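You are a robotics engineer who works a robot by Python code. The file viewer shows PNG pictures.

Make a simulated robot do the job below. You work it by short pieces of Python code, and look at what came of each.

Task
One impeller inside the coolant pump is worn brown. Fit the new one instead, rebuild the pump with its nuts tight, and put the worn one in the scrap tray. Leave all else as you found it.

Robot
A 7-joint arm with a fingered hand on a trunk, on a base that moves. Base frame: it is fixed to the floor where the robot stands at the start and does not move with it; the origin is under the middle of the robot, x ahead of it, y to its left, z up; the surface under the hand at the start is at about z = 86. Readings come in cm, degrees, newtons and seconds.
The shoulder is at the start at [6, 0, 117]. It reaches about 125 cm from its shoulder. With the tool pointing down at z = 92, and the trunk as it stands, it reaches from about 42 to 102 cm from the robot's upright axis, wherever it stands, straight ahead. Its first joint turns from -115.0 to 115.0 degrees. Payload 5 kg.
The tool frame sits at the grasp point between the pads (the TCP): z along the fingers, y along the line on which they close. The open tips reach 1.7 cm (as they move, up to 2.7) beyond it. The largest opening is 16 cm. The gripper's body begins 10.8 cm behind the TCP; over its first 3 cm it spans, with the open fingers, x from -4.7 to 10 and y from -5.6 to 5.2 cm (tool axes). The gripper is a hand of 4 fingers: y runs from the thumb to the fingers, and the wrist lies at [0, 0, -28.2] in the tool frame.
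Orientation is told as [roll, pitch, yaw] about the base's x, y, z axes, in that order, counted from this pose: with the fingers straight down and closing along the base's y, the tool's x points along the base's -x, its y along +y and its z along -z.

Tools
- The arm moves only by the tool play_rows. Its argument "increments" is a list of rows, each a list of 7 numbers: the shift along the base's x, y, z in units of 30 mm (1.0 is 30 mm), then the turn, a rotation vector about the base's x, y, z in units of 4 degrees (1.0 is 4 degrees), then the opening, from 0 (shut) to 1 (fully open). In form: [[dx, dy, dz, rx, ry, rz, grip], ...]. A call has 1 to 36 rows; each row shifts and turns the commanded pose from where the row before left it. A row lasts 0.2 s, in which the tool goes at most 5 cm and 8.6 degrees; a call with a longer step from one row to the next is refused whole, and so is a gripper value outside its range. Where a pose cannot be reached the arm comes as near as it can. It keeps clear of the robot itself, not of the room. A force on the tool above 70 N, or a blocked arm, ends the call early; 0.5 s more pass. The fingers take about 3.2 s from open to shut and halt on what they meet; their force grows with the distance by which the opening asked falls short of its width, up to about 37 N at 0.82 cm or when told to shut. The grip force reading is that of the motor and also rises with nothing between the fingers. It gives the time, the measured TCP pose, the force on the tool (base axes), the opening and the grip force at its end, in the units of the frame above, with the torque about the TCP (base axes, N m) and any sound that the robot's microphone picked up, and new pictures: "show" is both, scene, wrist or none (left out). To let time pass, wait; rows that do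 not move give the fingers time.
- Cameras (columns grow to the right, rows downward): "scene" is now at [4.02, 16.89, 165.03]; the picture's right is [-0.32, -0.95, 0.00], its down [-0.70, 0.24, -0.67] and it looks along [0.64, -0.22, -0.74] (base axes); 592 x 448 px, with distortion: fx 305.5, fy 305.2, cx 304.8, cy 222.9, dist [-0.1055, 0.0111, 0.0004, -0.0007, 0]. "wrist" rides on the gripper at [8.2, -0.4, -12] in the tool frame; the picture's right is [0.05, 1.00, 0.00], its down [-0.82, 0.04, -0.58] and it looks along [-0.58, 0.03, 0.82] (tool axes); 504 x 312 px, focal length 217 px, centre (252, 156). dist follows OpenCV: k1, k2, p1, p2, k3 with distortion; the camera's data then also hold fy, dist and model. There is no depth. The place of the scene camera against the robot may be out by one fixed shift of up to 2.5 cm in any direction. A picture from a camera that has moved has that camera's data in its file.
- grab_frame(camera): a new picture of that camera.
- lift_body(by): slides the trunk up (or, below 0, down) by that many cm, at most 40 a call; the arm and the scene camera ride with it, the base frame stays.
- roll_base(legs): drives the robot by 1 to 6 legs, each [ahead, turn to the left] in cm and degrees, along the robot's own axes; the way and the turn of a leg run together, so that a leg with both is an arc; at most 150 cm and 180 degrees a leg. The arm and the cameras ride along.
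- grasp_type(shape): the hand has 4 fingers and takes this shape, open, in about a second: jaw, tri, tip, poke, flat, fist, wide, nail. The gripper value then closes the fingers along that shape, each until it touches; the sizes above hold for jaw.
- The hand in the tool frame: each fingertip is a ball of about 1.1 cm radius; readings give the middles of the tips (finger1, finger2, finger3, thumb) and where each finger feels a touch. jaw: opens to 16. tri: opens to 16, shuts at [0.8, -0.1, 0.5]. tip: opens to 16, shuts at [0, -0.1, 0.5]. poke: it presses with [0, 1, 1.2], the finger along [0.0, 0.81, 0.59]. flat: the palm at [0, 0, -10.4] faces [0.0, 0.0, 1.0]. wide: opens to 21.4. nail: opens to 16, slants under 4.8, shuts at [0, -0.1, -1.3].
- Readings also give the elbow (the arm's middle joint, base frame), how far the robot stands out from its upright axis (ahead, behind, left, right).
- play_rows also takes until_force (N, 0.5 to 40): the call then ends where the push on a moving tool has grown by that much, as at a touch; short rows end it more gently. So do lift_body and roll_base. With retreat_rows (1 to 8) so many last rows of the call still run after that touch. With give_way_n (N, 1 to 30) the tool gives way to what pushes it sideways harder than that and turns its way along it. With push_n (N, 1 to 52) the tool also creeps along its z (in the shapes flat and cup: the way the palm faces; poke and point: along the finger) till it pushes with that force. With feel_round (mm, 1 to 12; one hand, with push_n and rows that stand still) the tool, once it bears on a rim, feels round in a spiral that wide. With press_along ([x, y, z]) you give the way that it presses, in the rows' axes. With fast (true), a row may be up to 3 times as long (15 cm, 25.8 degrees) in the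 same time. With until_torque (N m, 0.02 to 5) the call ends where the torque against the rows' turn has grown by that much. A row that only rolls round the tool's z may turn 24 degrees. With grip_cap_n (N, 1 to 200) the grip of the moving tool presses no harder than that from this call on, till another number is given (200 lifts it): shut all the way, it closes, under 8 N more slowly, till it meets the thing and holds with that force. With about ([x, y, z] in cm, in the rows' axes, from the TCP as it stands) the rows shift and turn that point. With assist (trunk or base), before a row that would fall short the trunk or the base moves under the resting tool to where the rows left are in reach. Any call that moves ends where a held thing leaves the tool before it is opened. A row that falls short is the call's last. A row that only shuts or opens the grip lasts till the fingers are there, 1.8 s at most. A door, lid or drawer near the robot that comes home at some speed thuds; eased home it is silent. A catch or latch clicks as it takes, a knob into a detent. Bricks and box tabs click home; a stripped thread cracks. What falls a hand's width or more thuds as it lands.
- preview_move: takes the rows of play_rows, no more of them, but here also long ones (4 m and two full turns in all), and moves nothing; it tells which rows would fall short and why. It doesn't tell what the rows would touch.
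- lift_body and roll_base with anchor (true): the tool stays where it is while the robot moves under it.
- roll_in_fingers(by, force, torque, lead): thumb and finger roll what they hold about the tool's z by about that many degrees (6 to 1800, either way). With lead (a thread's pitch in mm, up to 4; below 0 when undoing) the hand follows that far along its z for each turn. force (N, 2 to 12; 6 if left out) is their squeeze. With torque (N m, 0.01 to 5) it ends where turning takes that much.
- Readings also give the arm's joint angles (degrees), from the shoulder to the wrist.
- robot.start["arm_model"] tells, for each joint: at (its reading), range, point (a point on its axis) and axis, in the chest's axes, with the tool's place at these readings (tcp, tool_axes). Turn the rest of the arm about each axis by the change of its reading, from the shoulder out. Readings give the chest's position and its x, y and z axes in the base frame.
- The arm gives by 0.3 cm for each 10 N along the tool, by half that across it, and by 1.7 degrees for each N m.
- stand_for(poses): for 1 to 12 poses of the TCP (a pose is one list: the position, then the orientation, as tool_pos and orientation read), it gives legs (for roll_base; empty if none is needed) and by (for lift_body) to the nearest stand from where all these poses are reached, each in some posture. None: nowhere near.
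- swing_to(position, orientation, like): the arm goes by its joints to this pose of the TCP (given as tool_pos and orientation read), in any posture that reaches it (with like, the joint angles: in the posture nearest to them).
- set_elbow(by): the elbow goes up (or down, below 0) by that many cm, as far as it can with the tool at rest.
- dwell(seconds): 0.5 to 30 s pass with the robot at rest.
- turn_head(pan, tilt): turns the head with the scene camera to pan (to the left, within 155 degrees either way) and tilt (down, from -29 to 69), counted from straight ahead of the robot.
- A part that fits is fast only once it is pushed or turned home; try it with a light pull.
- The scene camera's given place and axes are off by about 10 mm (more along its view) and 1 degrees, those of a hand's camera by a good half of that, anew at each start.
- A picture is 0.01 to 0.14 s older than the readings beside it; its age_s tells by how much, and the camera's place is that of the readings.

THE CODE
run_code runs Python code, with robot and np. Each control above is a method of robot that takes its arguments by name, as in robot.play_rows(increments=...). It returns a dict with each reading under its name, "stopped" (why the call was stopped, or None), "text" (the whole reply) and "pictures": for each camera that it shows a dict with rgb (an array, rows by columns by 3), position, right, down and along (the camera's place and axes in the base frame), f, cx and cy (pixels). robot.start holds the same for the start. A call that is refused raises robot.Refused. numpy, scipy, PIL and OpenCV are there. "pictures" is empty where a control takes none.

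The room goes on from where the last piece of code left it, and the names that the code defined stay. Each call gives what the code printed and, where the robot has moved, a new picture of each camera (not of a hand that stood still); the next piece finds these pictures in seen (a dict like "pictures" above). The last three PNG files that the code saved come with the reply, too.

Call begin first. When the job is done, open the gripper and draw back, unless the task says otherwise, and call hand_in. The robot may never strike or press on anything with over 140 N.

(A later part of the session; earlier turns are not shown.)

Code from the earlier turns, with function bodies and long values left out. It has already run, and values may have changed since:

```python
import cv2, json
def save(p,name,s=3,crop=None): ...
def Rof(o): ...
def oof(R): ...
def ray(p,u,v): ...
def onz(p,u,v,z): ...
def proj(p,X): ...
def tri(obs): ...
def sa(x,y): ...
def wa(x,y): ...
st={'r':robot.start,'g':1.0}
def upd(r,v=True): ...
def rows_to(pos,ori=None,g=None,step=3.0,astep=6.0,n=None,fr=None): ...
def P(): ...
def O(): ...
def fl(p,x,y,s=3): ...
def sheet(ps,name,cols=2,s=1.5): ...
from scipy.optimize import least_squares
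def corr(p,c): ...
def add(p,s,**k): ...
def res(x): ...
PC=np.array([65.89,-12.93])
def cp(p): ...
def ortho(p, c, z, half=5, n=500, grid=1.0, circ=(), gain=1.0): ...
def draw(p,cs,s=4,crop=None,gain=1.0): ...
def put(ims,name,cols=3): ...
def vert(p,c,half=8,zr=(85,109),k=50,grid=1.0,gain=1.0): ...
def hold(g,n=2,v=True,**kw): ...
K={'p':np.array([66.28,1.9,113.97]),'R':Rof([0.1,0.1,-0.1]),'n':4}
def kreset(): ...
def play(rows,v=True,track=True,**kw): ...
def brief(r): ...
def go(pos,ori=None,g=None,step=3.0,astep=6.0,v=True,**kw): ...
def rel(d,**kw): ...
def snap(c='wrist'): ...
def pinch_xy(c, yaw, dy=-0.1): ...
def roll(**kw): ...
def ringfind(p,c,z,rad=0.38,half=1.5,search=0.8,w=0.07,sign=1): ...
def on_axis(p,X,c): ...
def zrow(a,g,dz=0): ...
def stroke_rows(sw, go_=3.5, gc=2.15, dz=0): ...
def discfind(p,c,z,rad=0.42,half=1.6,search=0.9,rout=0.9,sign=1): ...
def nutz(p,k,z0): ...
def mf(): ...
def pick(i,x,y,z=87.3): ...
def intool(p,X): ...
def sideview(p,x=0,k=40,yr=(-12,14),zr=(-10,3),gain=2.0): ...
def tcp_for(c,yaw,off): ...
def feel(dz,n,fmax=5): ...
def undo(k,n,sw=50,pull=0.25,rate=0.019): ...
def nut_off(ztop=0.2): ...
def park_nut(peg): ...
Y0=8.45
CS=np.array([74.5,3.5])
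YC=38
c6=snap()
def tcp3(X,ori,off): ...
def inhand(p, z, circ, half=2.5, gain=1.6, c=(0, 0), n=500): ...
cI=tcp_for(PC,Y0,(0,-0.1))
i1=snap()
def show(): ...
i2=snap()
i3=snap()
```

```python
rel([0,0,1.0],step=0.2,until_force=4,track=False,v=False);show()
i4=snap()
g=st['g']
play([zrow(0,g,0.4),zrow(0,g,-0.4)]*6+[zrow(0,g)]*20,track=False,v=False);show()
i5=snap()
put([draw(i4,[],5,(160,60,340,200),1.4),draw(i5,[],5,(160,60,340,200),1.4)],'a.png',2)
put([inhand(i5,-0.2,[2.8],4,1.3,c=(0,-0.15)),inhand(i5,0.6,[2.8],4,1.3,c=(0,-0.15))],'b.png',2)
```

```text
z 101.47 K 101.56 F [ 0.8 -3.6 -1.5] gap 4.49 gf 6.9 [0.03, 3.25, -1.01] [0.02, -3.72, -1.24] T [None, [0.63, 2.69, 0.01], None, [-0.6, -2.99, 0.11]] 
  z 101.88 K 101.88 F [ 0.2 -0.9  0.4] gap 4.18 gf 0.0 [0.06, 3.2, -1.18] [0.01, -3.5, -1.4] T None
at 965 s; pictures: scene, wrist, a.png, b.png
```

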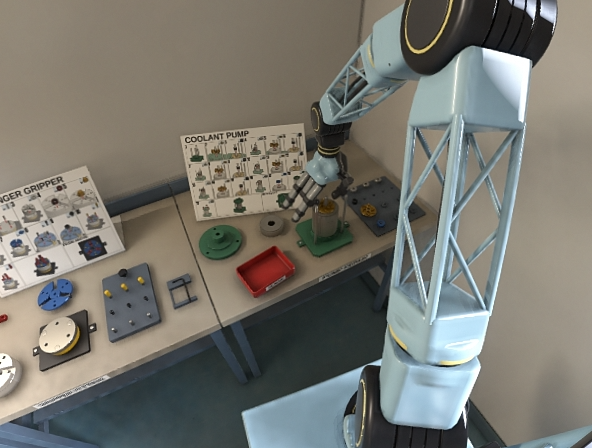

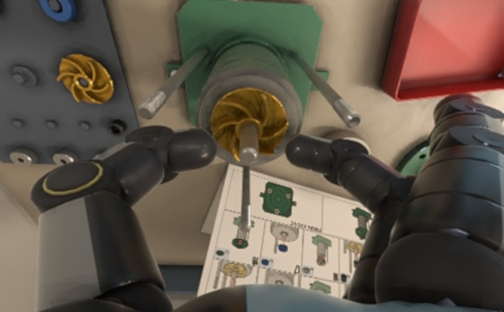

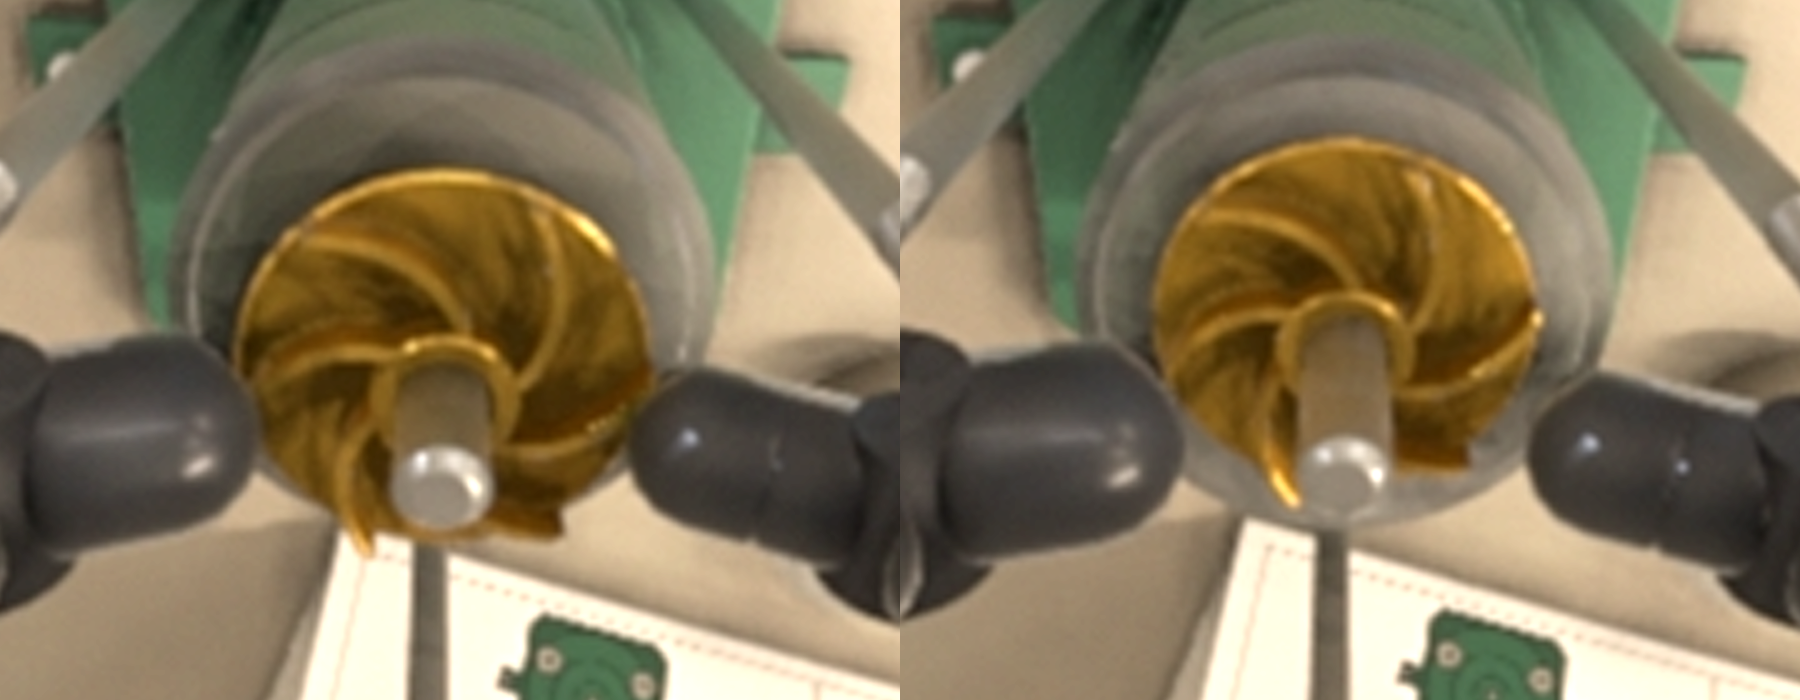

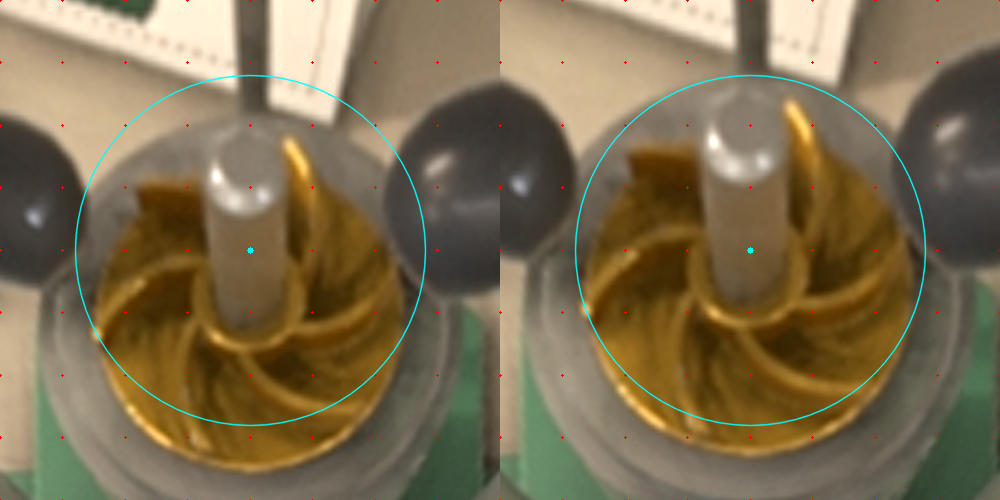

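```python
kreset()
go([*PC,107],Y0,g=7/16,v=False)
go([PC[0]+7,PC[1]+1,108.5],[0,0,Y0],v=False);v1=snap()
go([PC[0]+3,PC[1]+0.5,107],[0,0,Y0]);v2=snap()
put([ortho(v1,PC,100.4,3.5,700,grid=0.5,circ=[2.8],gain=1.3),ortho(v2,PC,100.4,3.5,700,grid=0.5,circ=[2.8],gain=1.3),ortho(v1,PC,99.7,3.5,700,grid=0.5,circ=[2.8],gain=1.3),ortho(v2,PC,99.7,3.5,700,grid=0.5,circ=[2.8],gain=1.3)],'a.png',2)
```

```text
pos [69.15, -12.38, 106.82] K [ 68.95 -12.42 106.95] ori [-0.3, 0.3, 8.1] F [0.6, 0.2, -0.1] M [0.0, -0.02, 0.01] gap 7.01 gf 0.1 stop None t 967.7
at 968 s; pictures: scene, wrist, a.png
```

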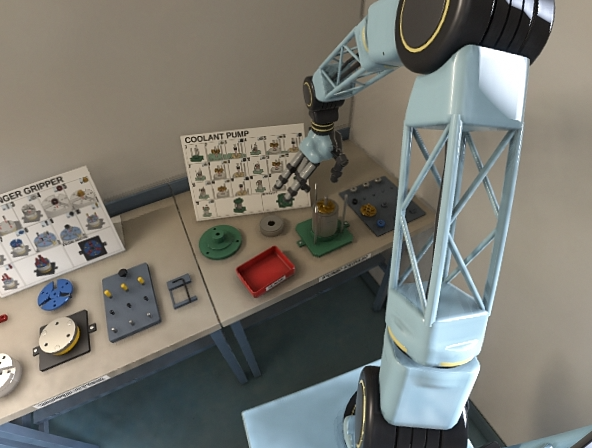

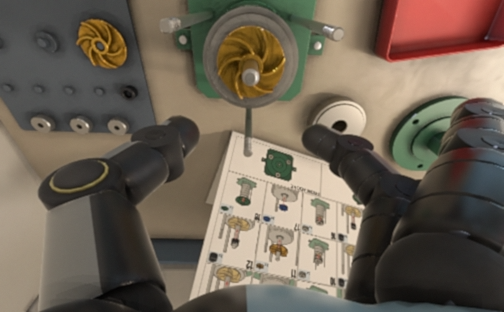

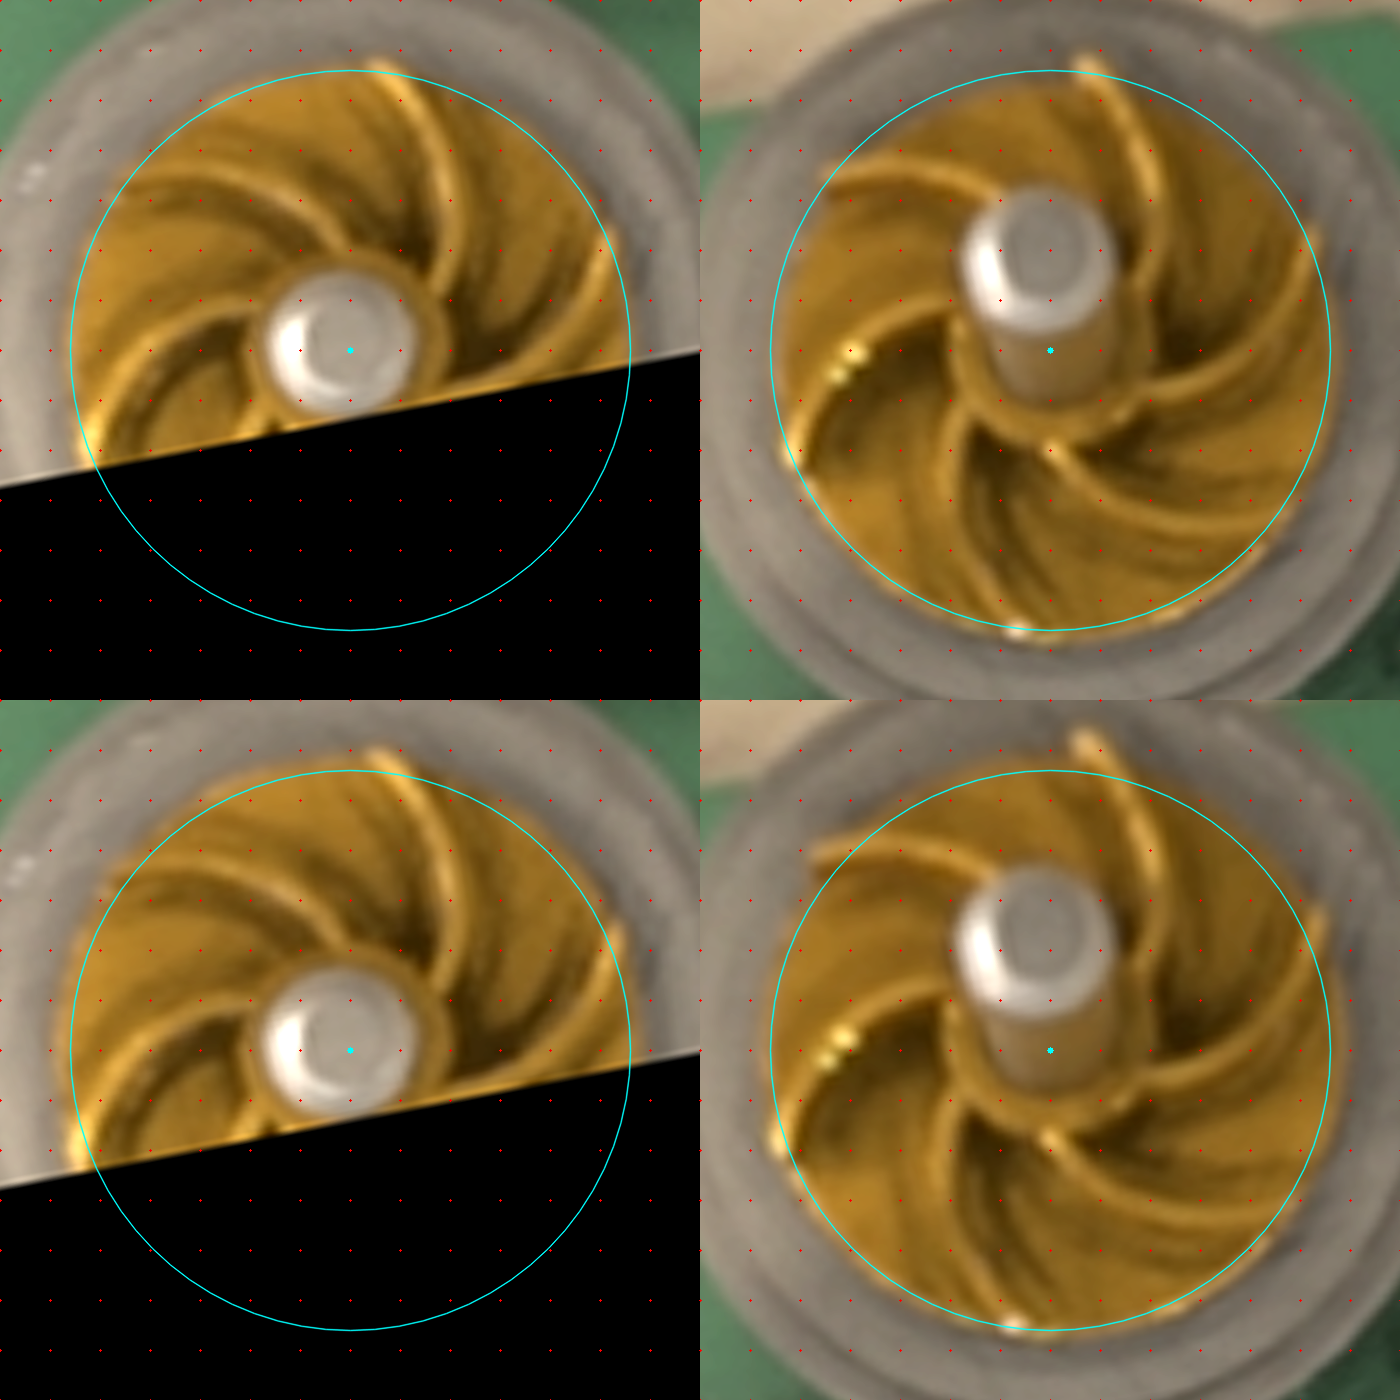

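```python
def vanefind(p,c,z,sgn=1):
    # azimuth (mod 60) of the vane tips from the bright vane tops in a plan view
    n=280;half=3.5;im=ortho(p,c,z,half,n,grid=0).astype(np.float32).sum(2)
    hp=cv2.GaussianBlur(im,(0,0),2)-cv2.GaussianBlur(im,(0,0),8)
    rs=np.array([1.5,1.75,2.0,2.2,2.4,2.6,2.75]);lag=np.interp(rs,[1.05,2.0,2.4,2.9],[52,27,14,0])
    sc=[]
    for a in range(60):
        az=np.radians(a+60*np.arange(6)[:,None]-lag[None,:])
        u=n/2-rs*np.sin(az)*n/2/half;v=n/2-rs*np.cos(az)*n/2/half
        sc.append(np.median(np.clip(hp[v.astype(int),u.astype(int)],-60,60).mean(1)))
    return int(np.argmax(sc)),round(float(np.max(sc)),1)
print(vanefind(v2,PC,100.4))
hold(4.8/16,1,v=False)
go([*tcp_for(PC,0,(0,-0.15)),106],0,v=False)
go([*tcp_for(PC,0,(0,-0.15)),101],0,step=1,until_force=3,v=False);show()
go([*tcp_for(PC,0,(0,-0.15)),99.95],0,step=0.1,until_force=1.5,v=False);show()
z=K['p'][2]
go([*tcp_for(PC,16,(0,-0.15)),z],16,astep=2,until_force=4,v=False);show()
go([*tcp_for(PC,Y0,(0,-0.15)),z],Y0,astep=3,v=False);show()
i1=snap()
rel([0,0,6.5],step=1,v=False)
go([PC[0]+3,PC[1]+0.5,107],Y0,v=False);v2=snap()
print(vanefind(v2,PC,100.4))
put([ortho(i1,PC,100.4,4,700,grid=0.5,circ=[2.9],gain=1.3),ortho(v2,PC,100.4,4,700,grid=0.5,circ=[2.9],gain=1.3)],'a.png',2)
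```

```text
(56, 40.1)
  z 100.96 K 100.99 F [-0.1  0.6  0.6] gap 4.87 gf 0.1 [-0.03, 3.32, -1.21] [-0.08, -3.71, -1.35] T None 
  z 100.35 K 100.35 F [-0.4 -0.9  1.2] gap 4.87 gf 0.1 [-0.03, 3.32, -1.21] [-0.08, -3.71, -1.35] T [None, None, None, [0.18, -2.86, -0.09]] 
  z 100.35 K 100.35 F [-0.8  0.2  2.8] gap 4.85 gf 0.0 [-0.03, 3.32, -1.21] [0.01, -3.7, -1.31] T [None, None, None, [0.06, -2.92, -0.1]] 
  z 100.44 K 100.35 F [ 0.6 -0.2  3.7] gap 4.86 gf 0.0 [-0.03, 3.32, -1.21] [-0.04, -3.7, -1.25] T [None, None, None, [0.09, -2.86, 0.12]] 
(0, 42.8)
at 981 s; pictures: scene, wrist, a.png
```

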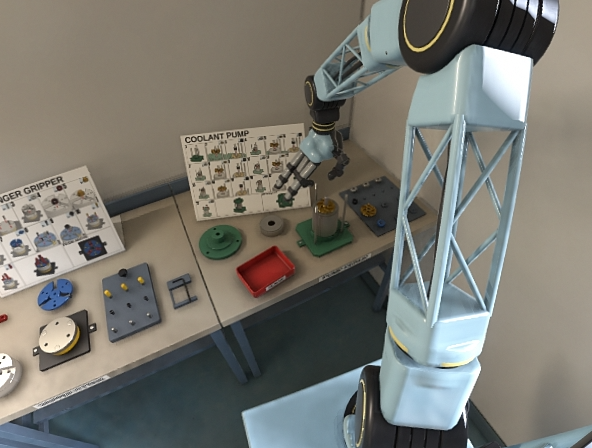

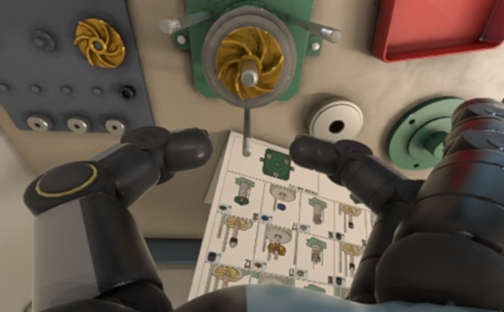

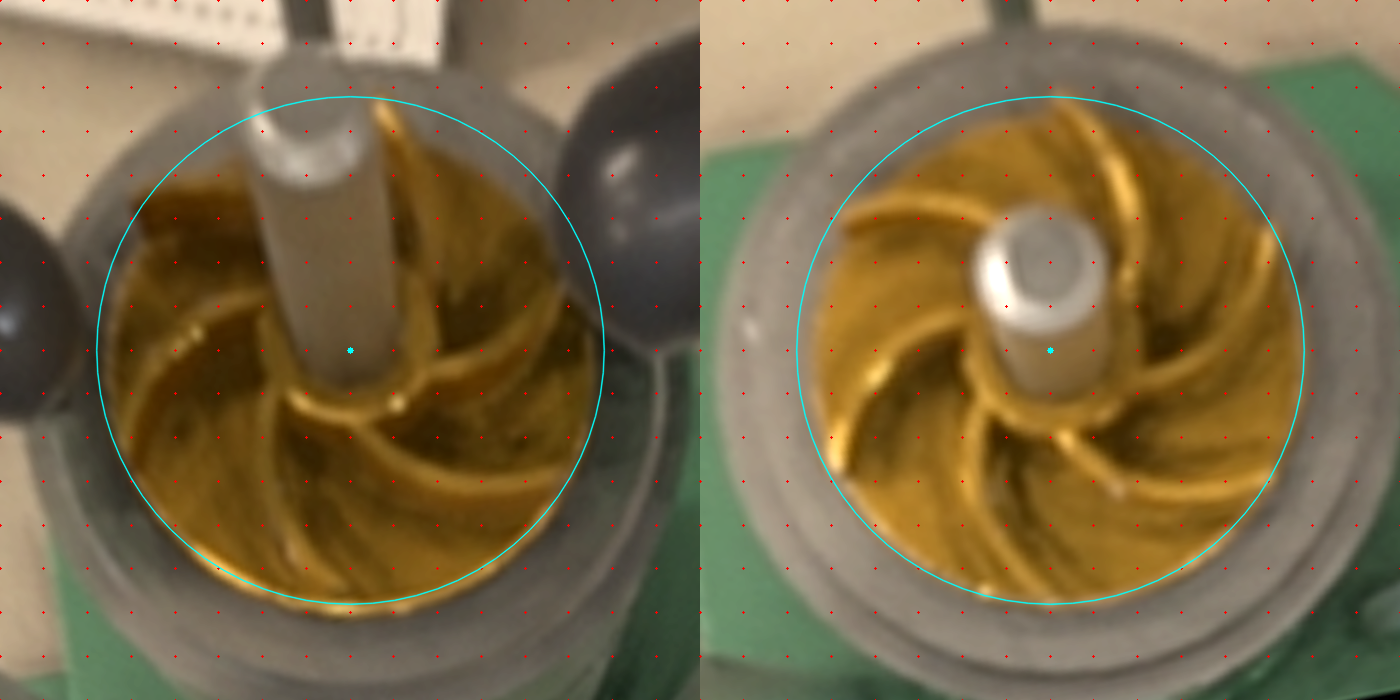

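```python
go([*PC,110],Y0,v=False)
upd(robot.grasp_type(shape='tip'),False);st['g']=1
hold(6.0/16,2,v=False);print(st['r']['fingertips'])
oI=[1.5,0,Y0]
go(tcp3([*PC,105],oI,(0,-0.18,0.5)),oI,v=False)
go(tcp3([*PC,101.2],oI,(0,-0.18,0.5)),oI,step=0.8,v=False);show()
go(tcp3([*PC,100.0],oI,(0,-0.18,0.5)),oI,step=0.1,until_force=2,v=False);show()
for i in range(2):
    play([zrow(0,st['g'],-0.1)]+[zrow(0,st['g'])]*3,v=False,track=False);show()
hold(5.55/16,3,v=False,grip_cap_n=200);show()
hold(5.15/16,3,v=False);show()
i2=snap()
put([draw(i2,[],5,(160,60,340,200),1.4)],'a.png',1)
```

```text
[[2.98, 12.23, -1.24], [-0.02, 3.98, 0.76], [-3.01, 12.47, -1.5], [-0.12, -4.42, 0.45]]
  z 101.69 K 101.7 F [-0.4 -0.7  0. ] gap 6.02 gf 0.0 [-0.02, 3.98, 0.76] [0.04, -4.3, 0.37] T None 
  z 100.99 K 100.99 F [-0.1 -0.6  1. ] gap 6.02 gf 0.1 [0.01, 4.07, 0.72] [0.04, -4.3, 0.37] T [None, None, None, [0.03, -3.85, 1.38]] 
  z 100.96 K 100.89 F [-0.42 -0.98  2.42] gap 6.03 gf 0.1 [0.01, 4.07, 0.72] [0.04, -4.3, 0.37] T [None, [-0.01, 4.03, 1.82], None, [-0.04, -3.78, 1.41]] 
  z 100.88 K 100.79 F [-0.43 -0.7   4.62] gap 5.94 gf 0.2 [0.01, 4.02, 0.55] [-0.02, -4.17, 0.37] T [None, [-0.12, 3.73, 1.64], None, [0.01, -3.81, 1.41]] 
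  z 100.93 K 100.79 F [-0.29 -0.52  5.39] gap 5.58 gf 1.4 [-0.03, 3.77, 0.65] [0.01, -3.83, 0.44] T [None, [0.09, 3.51, 1.52], None, [-0.06, -3.9, 1.43]] 
  z 100.94 K 100.79 F [-0.25 -0.14  5.38] gap 5.46 gf 14.3 [0.01, 3.65, 0.55] [0.01, -3.83, 0.44] T [None, [0.12, 3.6, 1.63], None, [0.02, -4.25, 1.69]]
at 995 s; pictures: scene, wrist, a.png
```

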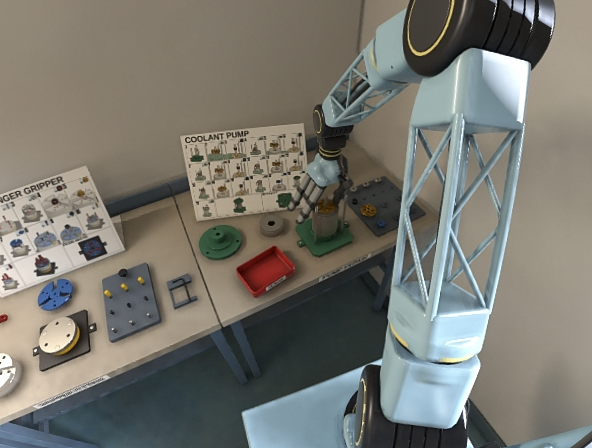

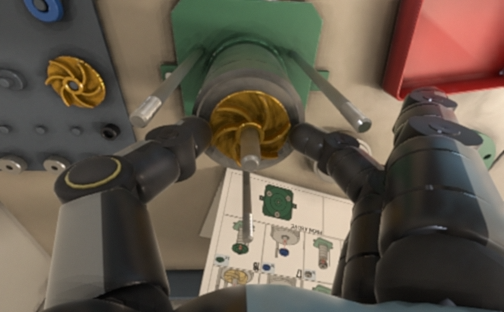

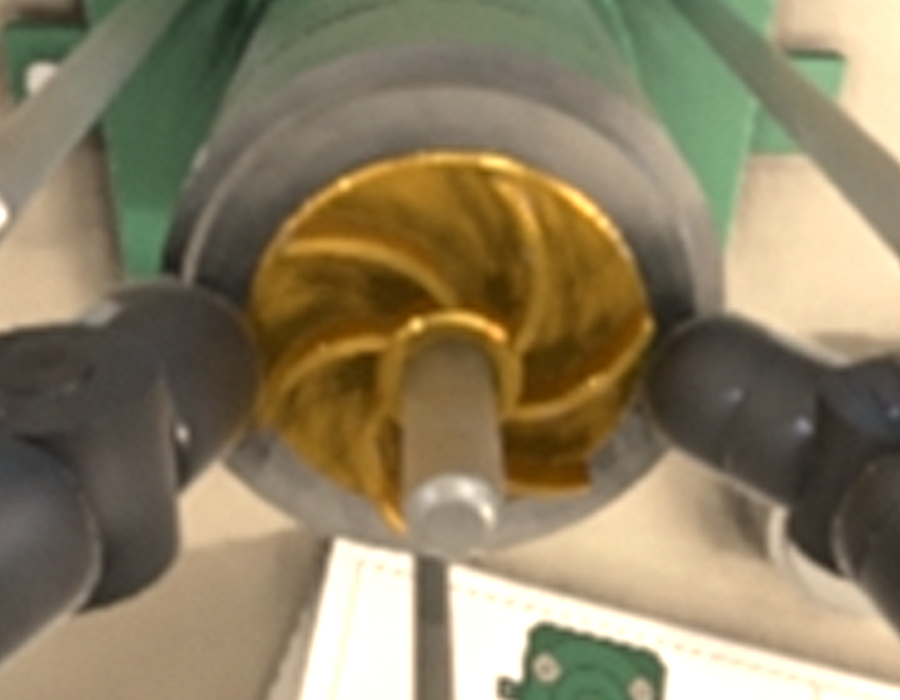

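```python
hold(6.4/16,2,v=False)
rel([0,0,0.3],v=False);i6=snap()
put([sideview(i6,3,40,(-8,14),(-13,2),1.6),sideview(i2,3,40,(-8,14),(-13,2),1.6)],'a.png',1)
go([*PC,110],Y0,step=1.5)
upd(robot.turn_head(pan=-23,tilt=40),False)
save(snap('scene'),'b.png',6,(250,110,400,300))
```

```text
pos [65.8, -12.81, 109.84] K [ 65.86 -12.89 109.95] ori [0.3, -0.2, 8.3] F [0.1, -0.2, 0.1] M [0.0, 0.01, -0.03] gap 6.39 gf 0.0 stop None t 999.4
at 1000 s; pictures: scene, wrist, a.png, b.png
```

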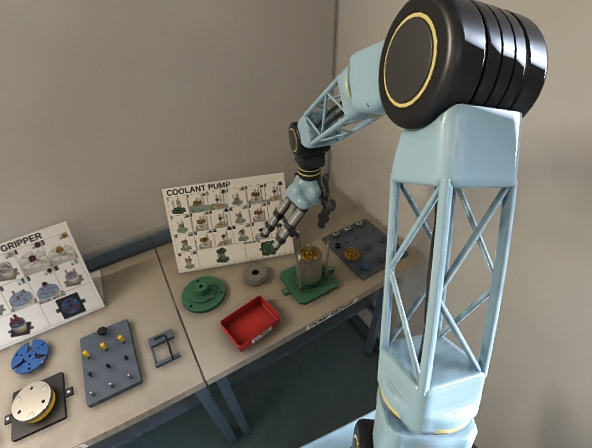

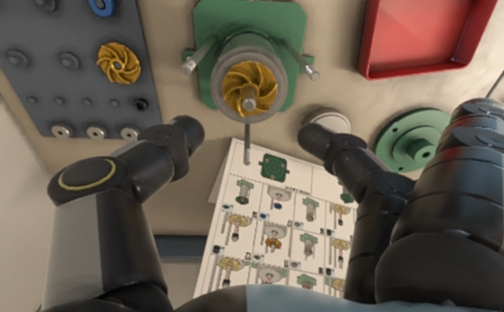

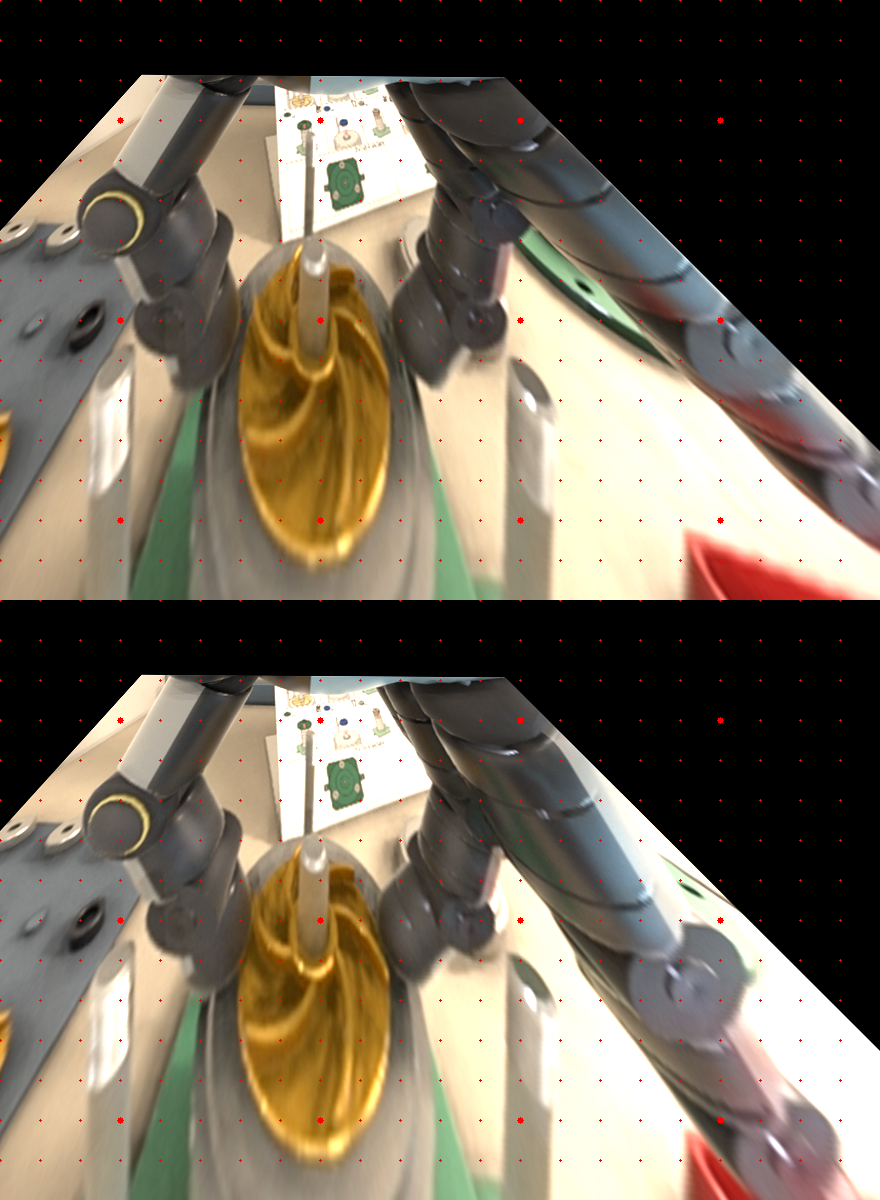

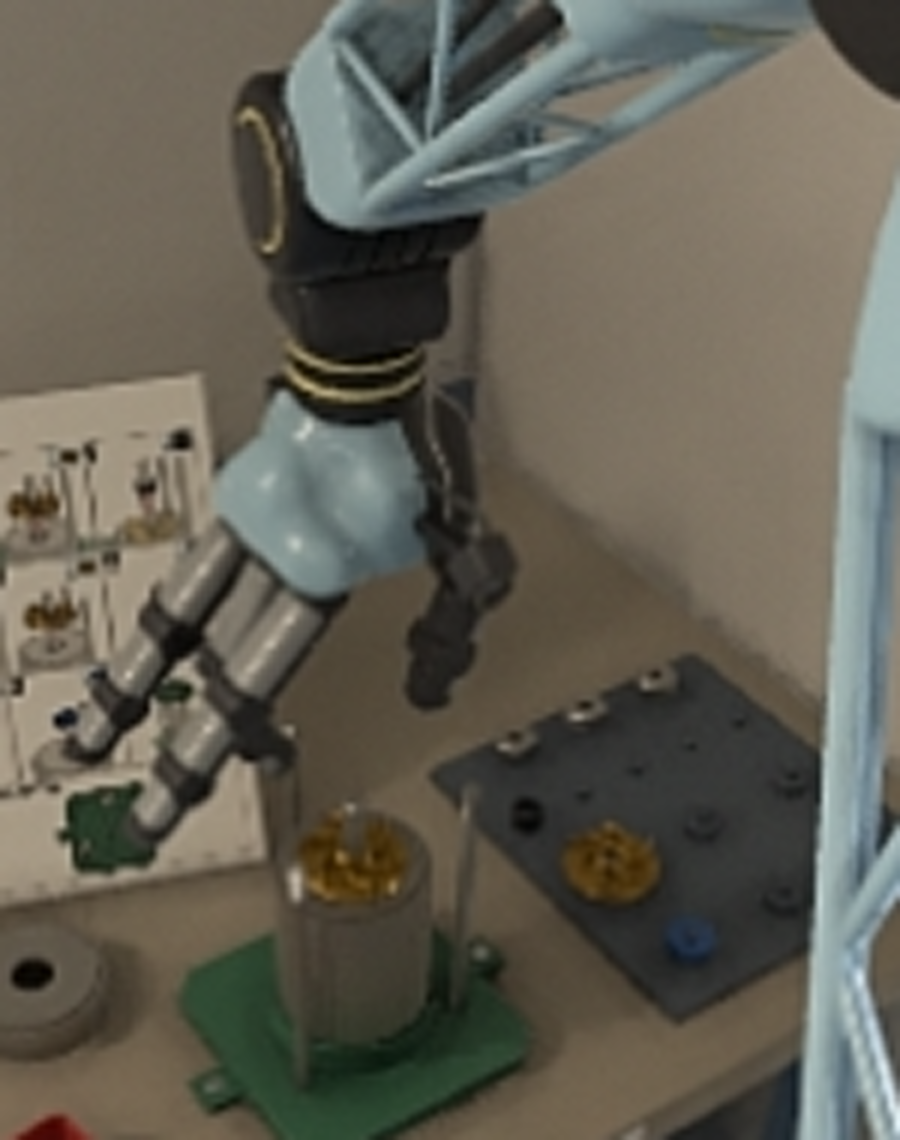

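```python
upd(robot.turn_head(pan=-18.9,tilt=47.8),False)
hold(6.0/16,1,v=False)
oI=[2.5,0,Y0]
go(tcp3([*PC,105],oI,(0,-0.18,0.5)),oI,v=False)
go(tcp3([*PC,101.2],oI,(0,-0.18,0.5)),oI,step=0.8,v=False);show()
go(tcp3([*PC,100.0],oI,(0,-0.18,0.5)),oI,step=0.1,until_force=2,v=False);show();print(O())
play([zrow(0,st['g'],0.12)]+[zrow(0,st['g'])]*2,v=False,track=False);show()
hold(5.55/16,3,v=False,grip_cap_n=12);show()
hold(4.9/16,3,v=False);show()
i2=snap()
for i in range(5):
    play([zrow(0,st['g'],0.1)]+[zrow(0,st['g'])]*3,v=False,track=False);show()
i3=snap()
put([draw(i2,[],5,(160,60,340,200),1.4),draw(i3,[],5,(160,60,340,200),1.4)],'a.png',2)
```

```text
z 101.79 K 101.72 F [-0.2 -0.4  0.6] gap 5.97 gf 0.0 [0.03, 4.13, 0.69] [0.09, -4.27, 0.45] T None 
  z 101.05 K 101.05 F [ 0.3 -0.9  1.2] gap 5.97 gf 0.1 [0.03, 4.13, 0.69] [0.09, -4.27, 0.45] T [None, None, None, [-0.08, -3.86, 1.41]] 
[2.2 0.2 8.5]
  z 101.17 K 101.17 F [-0.16  0.06  0.4 ] gap 5.93 gf 0.0 [0.03, 4.13, 0.69] [0.02, -4.32, 0.5] T [None, None, None, [-0.14, -4.0, 1.6]] 
  z 101.19 K 101.17 F [-0.11 -0.57  0.82] gap 5.6 gf 0.1 [0.02, 3.9, 0.72] [-0.07, -4.19, 0.46] T [None, None, None, [0.01, -3.37, 1.08]] 
  z 101.24 K 101.17 F [-0.03 -1.58  0.74] gap 5.11 gf 8.2 [0.0, 3.35, 0.63] [0.02, -3.97, 0.39] T [None, [-0.12, 2.68, 0.89], None, [0.04, -2.89, 0.59]] 
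  z 101.3 K 101.27 F [-0.65 -3.15  1.24] gap 5.11 gf 7.5 [-0.03, 3.26, 0.5] [0.02, -3.97, 0.39] T [None, [-0.09, 2.73, 1.1], None, [0.21, -2.88, 0.76]] 
  z 101.34 K 101.37 F [-1.17 -3.25  0.92] gap 5.0 gf 5.1 [-0.04, 3.37, 0.56] [0.02, -3.97, 0.39] T [None, [-0.1, 2.71, 1.11], None, [0.09, -3.02, 0.72]] 
  z 101.37 K 101.47 F [-0.64 -3.16  0.33] gap 4.91 gf 3.9 [-0.04, 3.37, 0.56] [0.02, -3.97, 0.39] T [None, [-0.19, 2.62, 1.18], None, [0.09, -2.94, 0.84]] 
  z 101.71 K 101.57 F [ 0.49 -2.62  1.76] gap 4.71 gf 0.7 [0.05, 3.2, 0.56] [-0.03, -3.81, 0.43] T [None, [0.05, 2.63, 1.35], None, [-0.01, -2.93, 1.13]] 
  z 101.75 K 101.75 F [ 0.22 -1.08  0.53] gap 4.95 gf 0.1 [-0.02, 3.5, 0.59] [-0.03, -3.81, 0.43] T [None, None, None, [0.09, -2.89, 1.23]]
at 1017 s; pictures: scene, wrist, a.png
```

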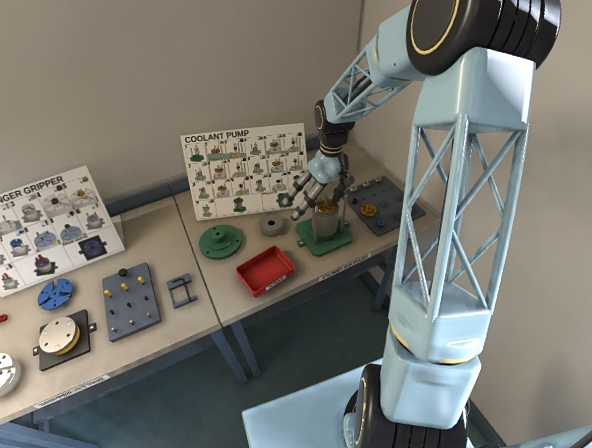

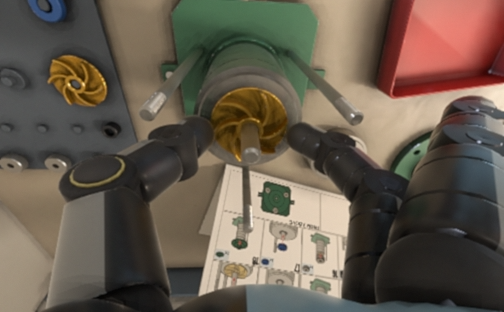

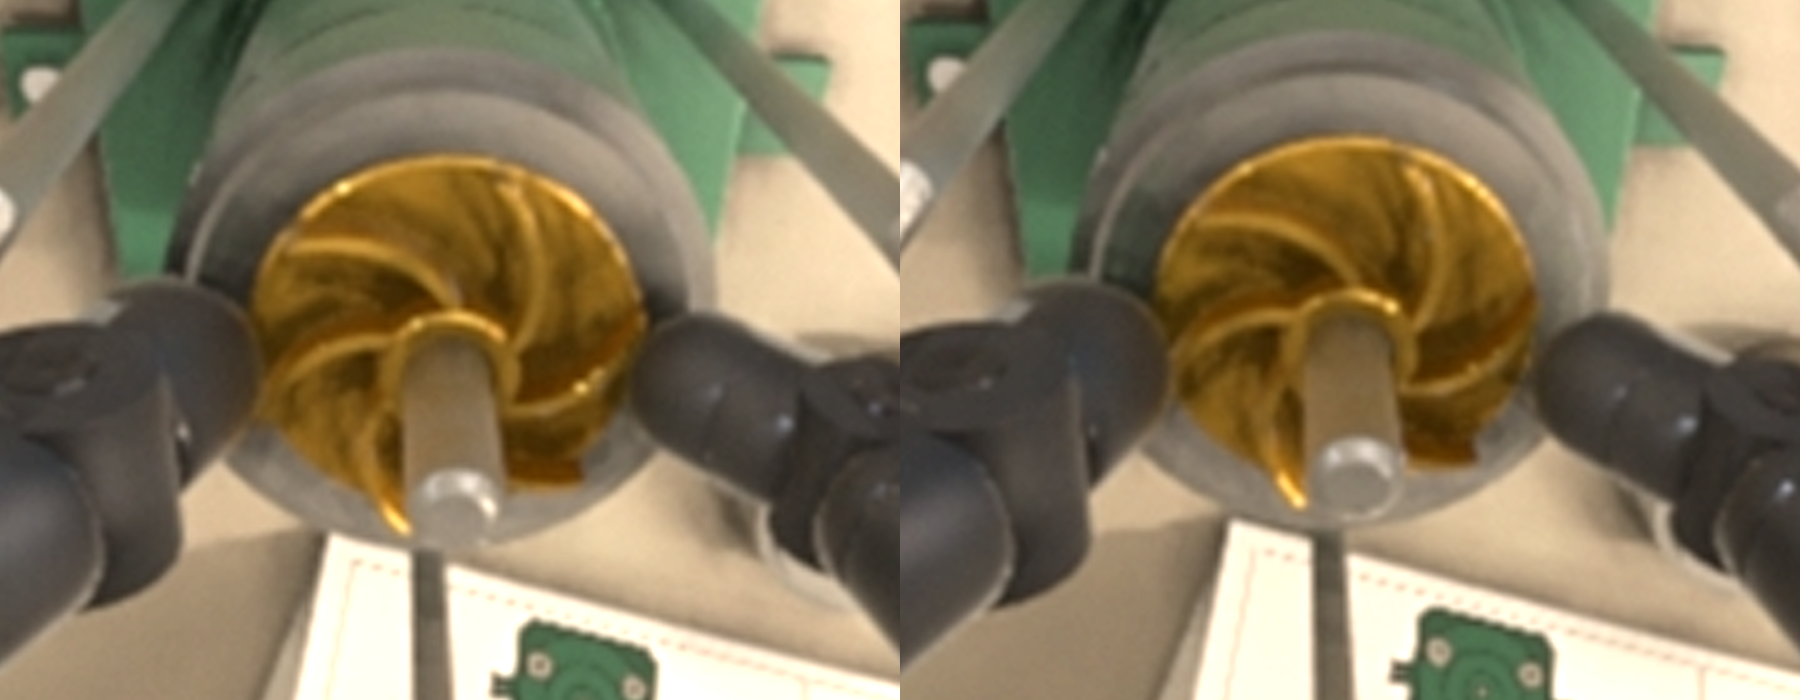

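```python
hold(6.5/16,1,v=False);kreset()
go([*PC,108],Y0,step=1.5,v=False)
# measure the parked casing first
go([CS[0]+1,CS[1],106],YC,v=False)
go([CS[0]+1,CS[1],96],YC,v=False);k1=snap()
go([CS[0],CS[1],96],-30,v=False);k2=snap()
ob=[]
for p in(k1,k2,c6):
    X,_=discfind(p,CS,88.75,rad=1.27,rout=1.8,half=3,search=1.0);print(X);ob.append((cp(p),*proj(cp(p),X)[0]))
print(tri(ob))
go([*CS,108],0,v=False)
oP=[0,10,0];offC=(0,-0.28,0.5)
go(tcp3([*PC,108],oP,offC),oP,g=9.9/16,v=False)
go(tcp3([*PC,102],oP,offC),oP,step=1,until_force=4,v=False);show()
go(tcp3([*PC,98.15],oP,offC),oP,step=0.4,until_force=3,v=False);show()
c1=snap()
put([ortho(k1,CS,88.75,6,circ=[3.8,1.27]),ortho(k2,CS,88.75,6,circ=[3.8,1.27])],'a.png',2)
```

```text
[74.83  3.07 88.75]
[74.77  3.05 88.75]
[74.75  3.07 88.75]
(array([74.78,  3.06, 88.76]), [0.05, 0.02, 0.03])
  z 102.32 K 102.46 F [ 0.5 -0.1 -0.6] gap 9.58 gf 0.1 [0.02, 5.97, 0.62] [-0.02, -6.21, 0.4] T None 
  z 98.53 K 98.62 F [-0.1  0.1 -0.1] gap 9.58 gf 0.2 [0.02, 5.97, 0.62] [-0.02, -6.21, 0.4] T None
at 1034 s; pictures: scene, wrist, a.png
```

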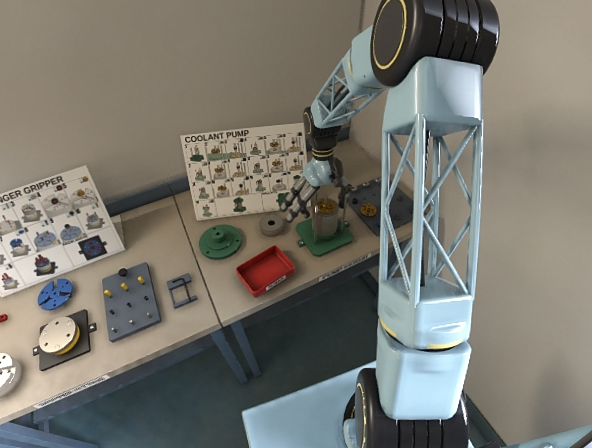

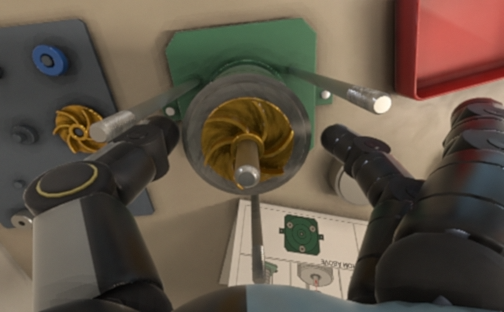

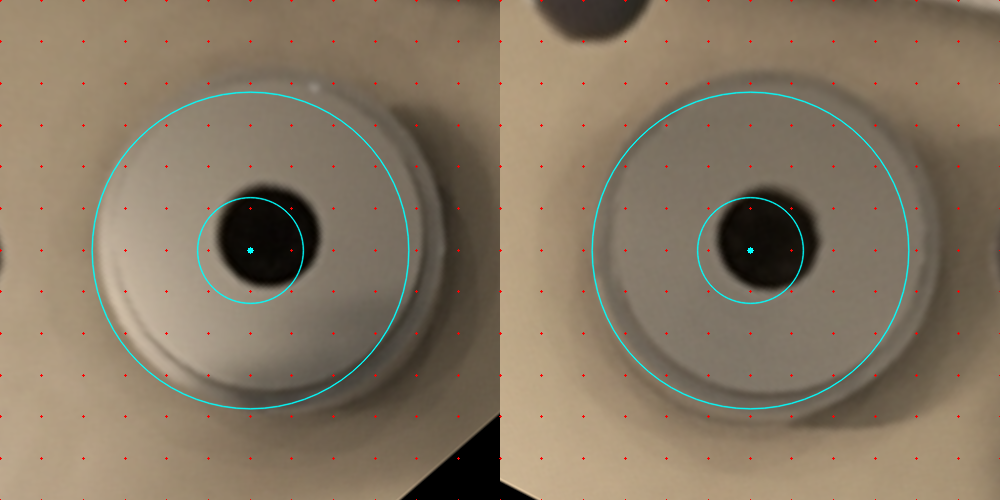

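```python
STK=np.array([74.78,3.06])
hold(7.3/16,3,v=False,grip_cap_n=20);show()
c1=snap()
for i in range(4):
    play([zrow(0,st['g'],0.25)]+[zrow(0,st['g'])]*3,v=False,track=False);show()
c2=snap()
put([draw(c1,[],4,(140,50,360,220),1.3),draw(c2,[],4,(140,50,360,220),1.3)],'a.png',2)
```

```text
z 98.5 K 98.62 F [ 0.04 -0.57  0.  ] gap 7.62 gf 14.4 [0.01, 4.74, 0.62] [-0.1, -5.27, 0.38] T [None, [0.0, 3.96, 0.7], None, [0.06, -4.27, 0.33]] 
  z 98.73 K 98.87 F [-0.3  -0.33 -2.16] gap 9.09 gf 19.7 [0.01, 4.74, 0.62] [-0.1, -5.27, 0.38] T [None, [-0.07, 4.04, 0.62], None, [-0.03, -4.25, 0.47]] 
  z 98.95 K 99.12 F [-0.28  0.12 -3.82] gap 9.09 gf 19.8 [0.01, 4.74, 0.62] [-0.1, -5.27, 0.38] T [None, [0.01, 4.0, 0.61], None, [0.02, -4.17, 0.31]] 
  z 99.43 K 99.37 F [-0.18 -0.07 -3.74] gap 9.09 gf 19.9 [0.01, 4.74, 0.62] [-0.1, -5.27, 0.38] T [None, [-0.02, 4.01, 0.58], None, [0.04, -4.18, 0.41]] 
  z 99.66 K 99.62 F [ 0.19  0.03 -3.88] gap 9.09 gf 20.5 [0.01, 4.74, 0.62] [-0.1, -5.27, 0.38] T [None, [-0.03, 4.03, 0.6], None, [0.09, -4.16, 0.38]]
at 1040 s; pictures: scene, wrist, a.png
```

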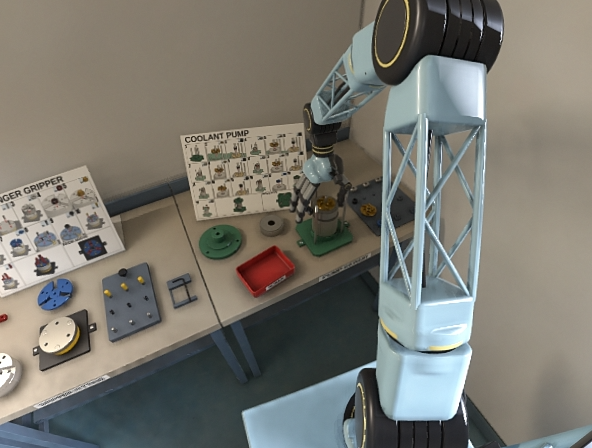

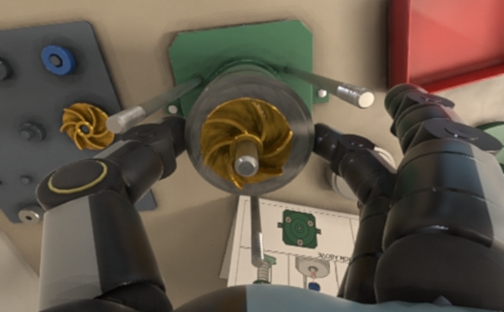

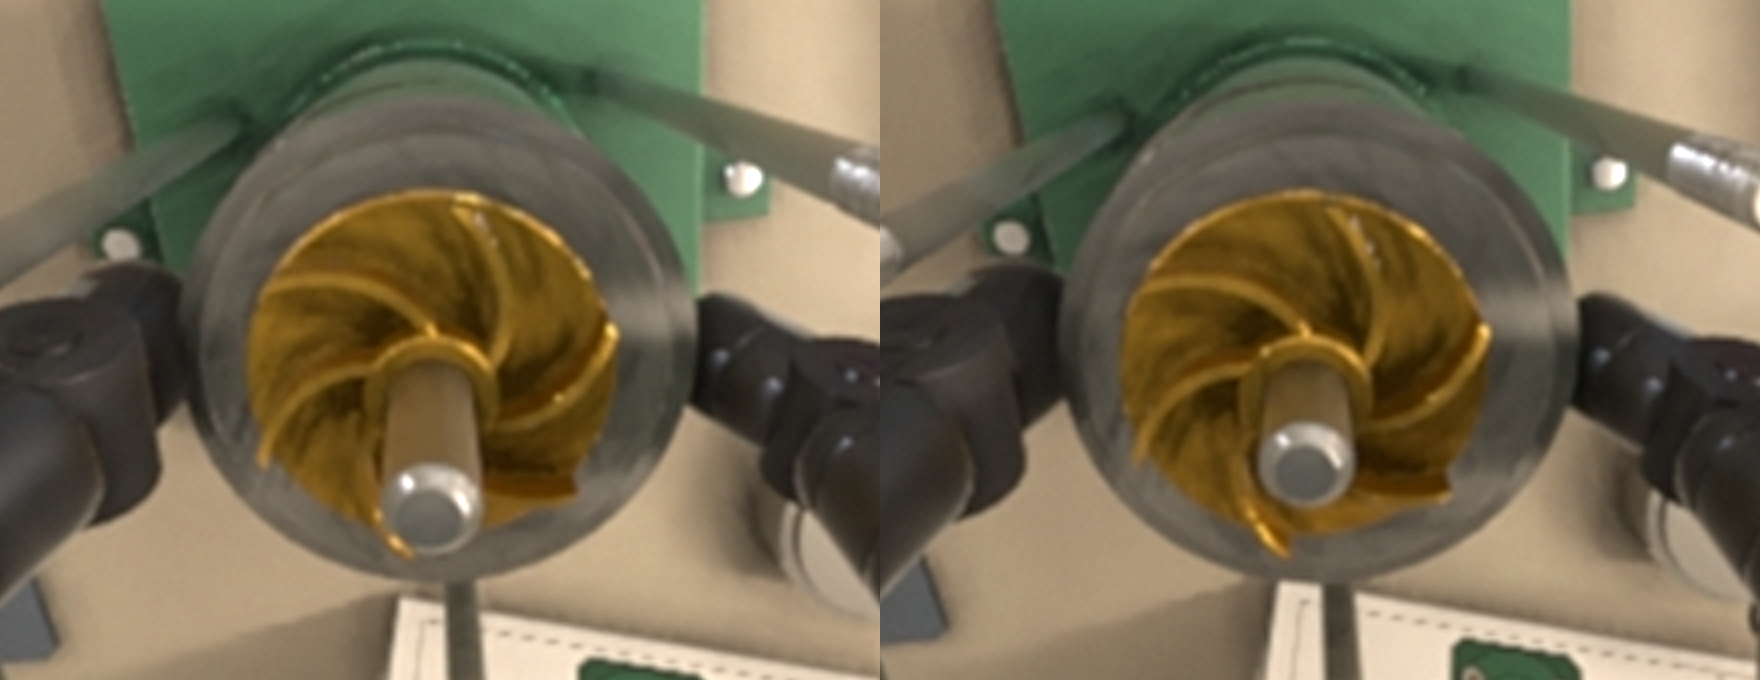

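```python
rel([0,-0.14,0],track=False,v=False)
rel([0,0,2.5],step=0.3,until_force=4,v=False,track=False);show()
c3=snap()
rel([0,0,2.5],step=0.3,until_force=4,v=False,track=False);show()
rel([0,0,3.5],step=0.7,v=False);show()
c4=snap()
def edgefit(p,c,z,r0,dr=0.3,sign=0,chan=None,azs=None,it=2):
    # circle through the strongest radial edges near radius r0 in the plane z
    c=np.array(c[:2],float);q=cp(p)
    im=p['rgb'].astype(np.float32); im=im.mean(2) if chan is None else chan(im)
    az=np.radians(np.arange(0,360,5) if azs is None else np.array(azs))
    for _ in range(it):
        rs=np.arange(r0-dr,r0+dr,0.02)
        X=np.stack([c[0]+np.outer(np.cos(az),rs),c[1]+np.outer(np.sin(az),rs),np.full((len(az),len(rs)),z)],-1)
        uv=proj(q,X.reshape(-1,3)).astype(np.float32).reshape(len(az),len(rs),2)
        pr=cv2.remap(im,uv[...,0],uv[...,1],cv2.INTER_CUBIC)
        d=np.gradient(cv2.GaussianBlur(pr,(0,0),1.5,sigmaY=0.01),axis=1); d=np.abs(d) if sign==0 else d*sign
        j=d[:,2:-2].argmax(1)+2;pts=np.stack([c[0]+rs[j]*np.cos(az),c[1]+rs[j]*np.sin(az)],1)
        s=least_squares(lambda x:np.hypot(*(pts-x[:2]).T)-x[2],[*c,r0],loss='cauchy',f_scale=0.03);c=s.x[:2]
    return np.array([*c,z]),round(s.x[2],3),round(float(np.median(np.abs(s.fun))),3)
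gold=lambda im:(im[...,0]-im[...,2])/(im.sum(2)+30)
pcen=c4['t']+c4['R']@np.array(offC)
print(pcen)
for z,r0,ch in [(pcen[2]+1.3,3.75,None),(pcen[2]+1.6,2.85,gold),(pcen[2]+2.45,0.63,gold),(pcen[2]+0.9,4.15,None)]:
    X,r,e=edgefit(c4,pcen,z,r0,chan=ch);print(X-pcen,r,e,intool(c4,X))
put([ortho(c4,pcen,pcen[2]+1.3,5,600,circ=[3.75]),ortho(c4,pcen,pcen[2]+2.45,5,600,circ=[0.63,1.05])],'a.png',2)
```

```text
z 102.21 K 102.12 F [-0.3  0.2 -3.4] gap 9.09 gf 20.0 [0.01, 4.74, 0.62] [-0.1, -5.27, 0.38] T [None, [-0.01, 4.0, 0.63], None, [0.02, -4.21, 0.46]] 
  z 104.7 K 104.62 F [ 0.5 -0.2 -3.3] gap 9.09 gf 20.7 [0.01, 4.74, 0.62] [-0.1, -5.27, 0.38] T [None, [-0.01, 3.99, 0.59], None, [-0.01, -4.21, 0.33]] 
  z 108.22 K 108.12 F [ 0.3 -1.2 -3.6] gap 9.09 gf 20.0 [0.01, 4.74, 0.62] [-0.1, -5.27, 0.38] T [None, [0.02, 4.08, 0.67], None, [0.05, -4.13, 0.37]] 
[ 65.89 -13.11 107.7 ]
[0.04 0.16 1.3 ] 3.842 0.091 [ 0.19 -0.12 -0.79]
[0.08 0.1  1.6 ] 2.854 0.019 [ 0.2  -0.18 -1.09]
[-0.16  0.05  2.45] 0.504 0.039 [ 0.59 -0.22 -1.88]
[0.19 0.22 0.9 ] 4.273 0.023 [-0.03 -0.05 -0.42]
at 1047 s; pictures: scene, wrist, a.png
```

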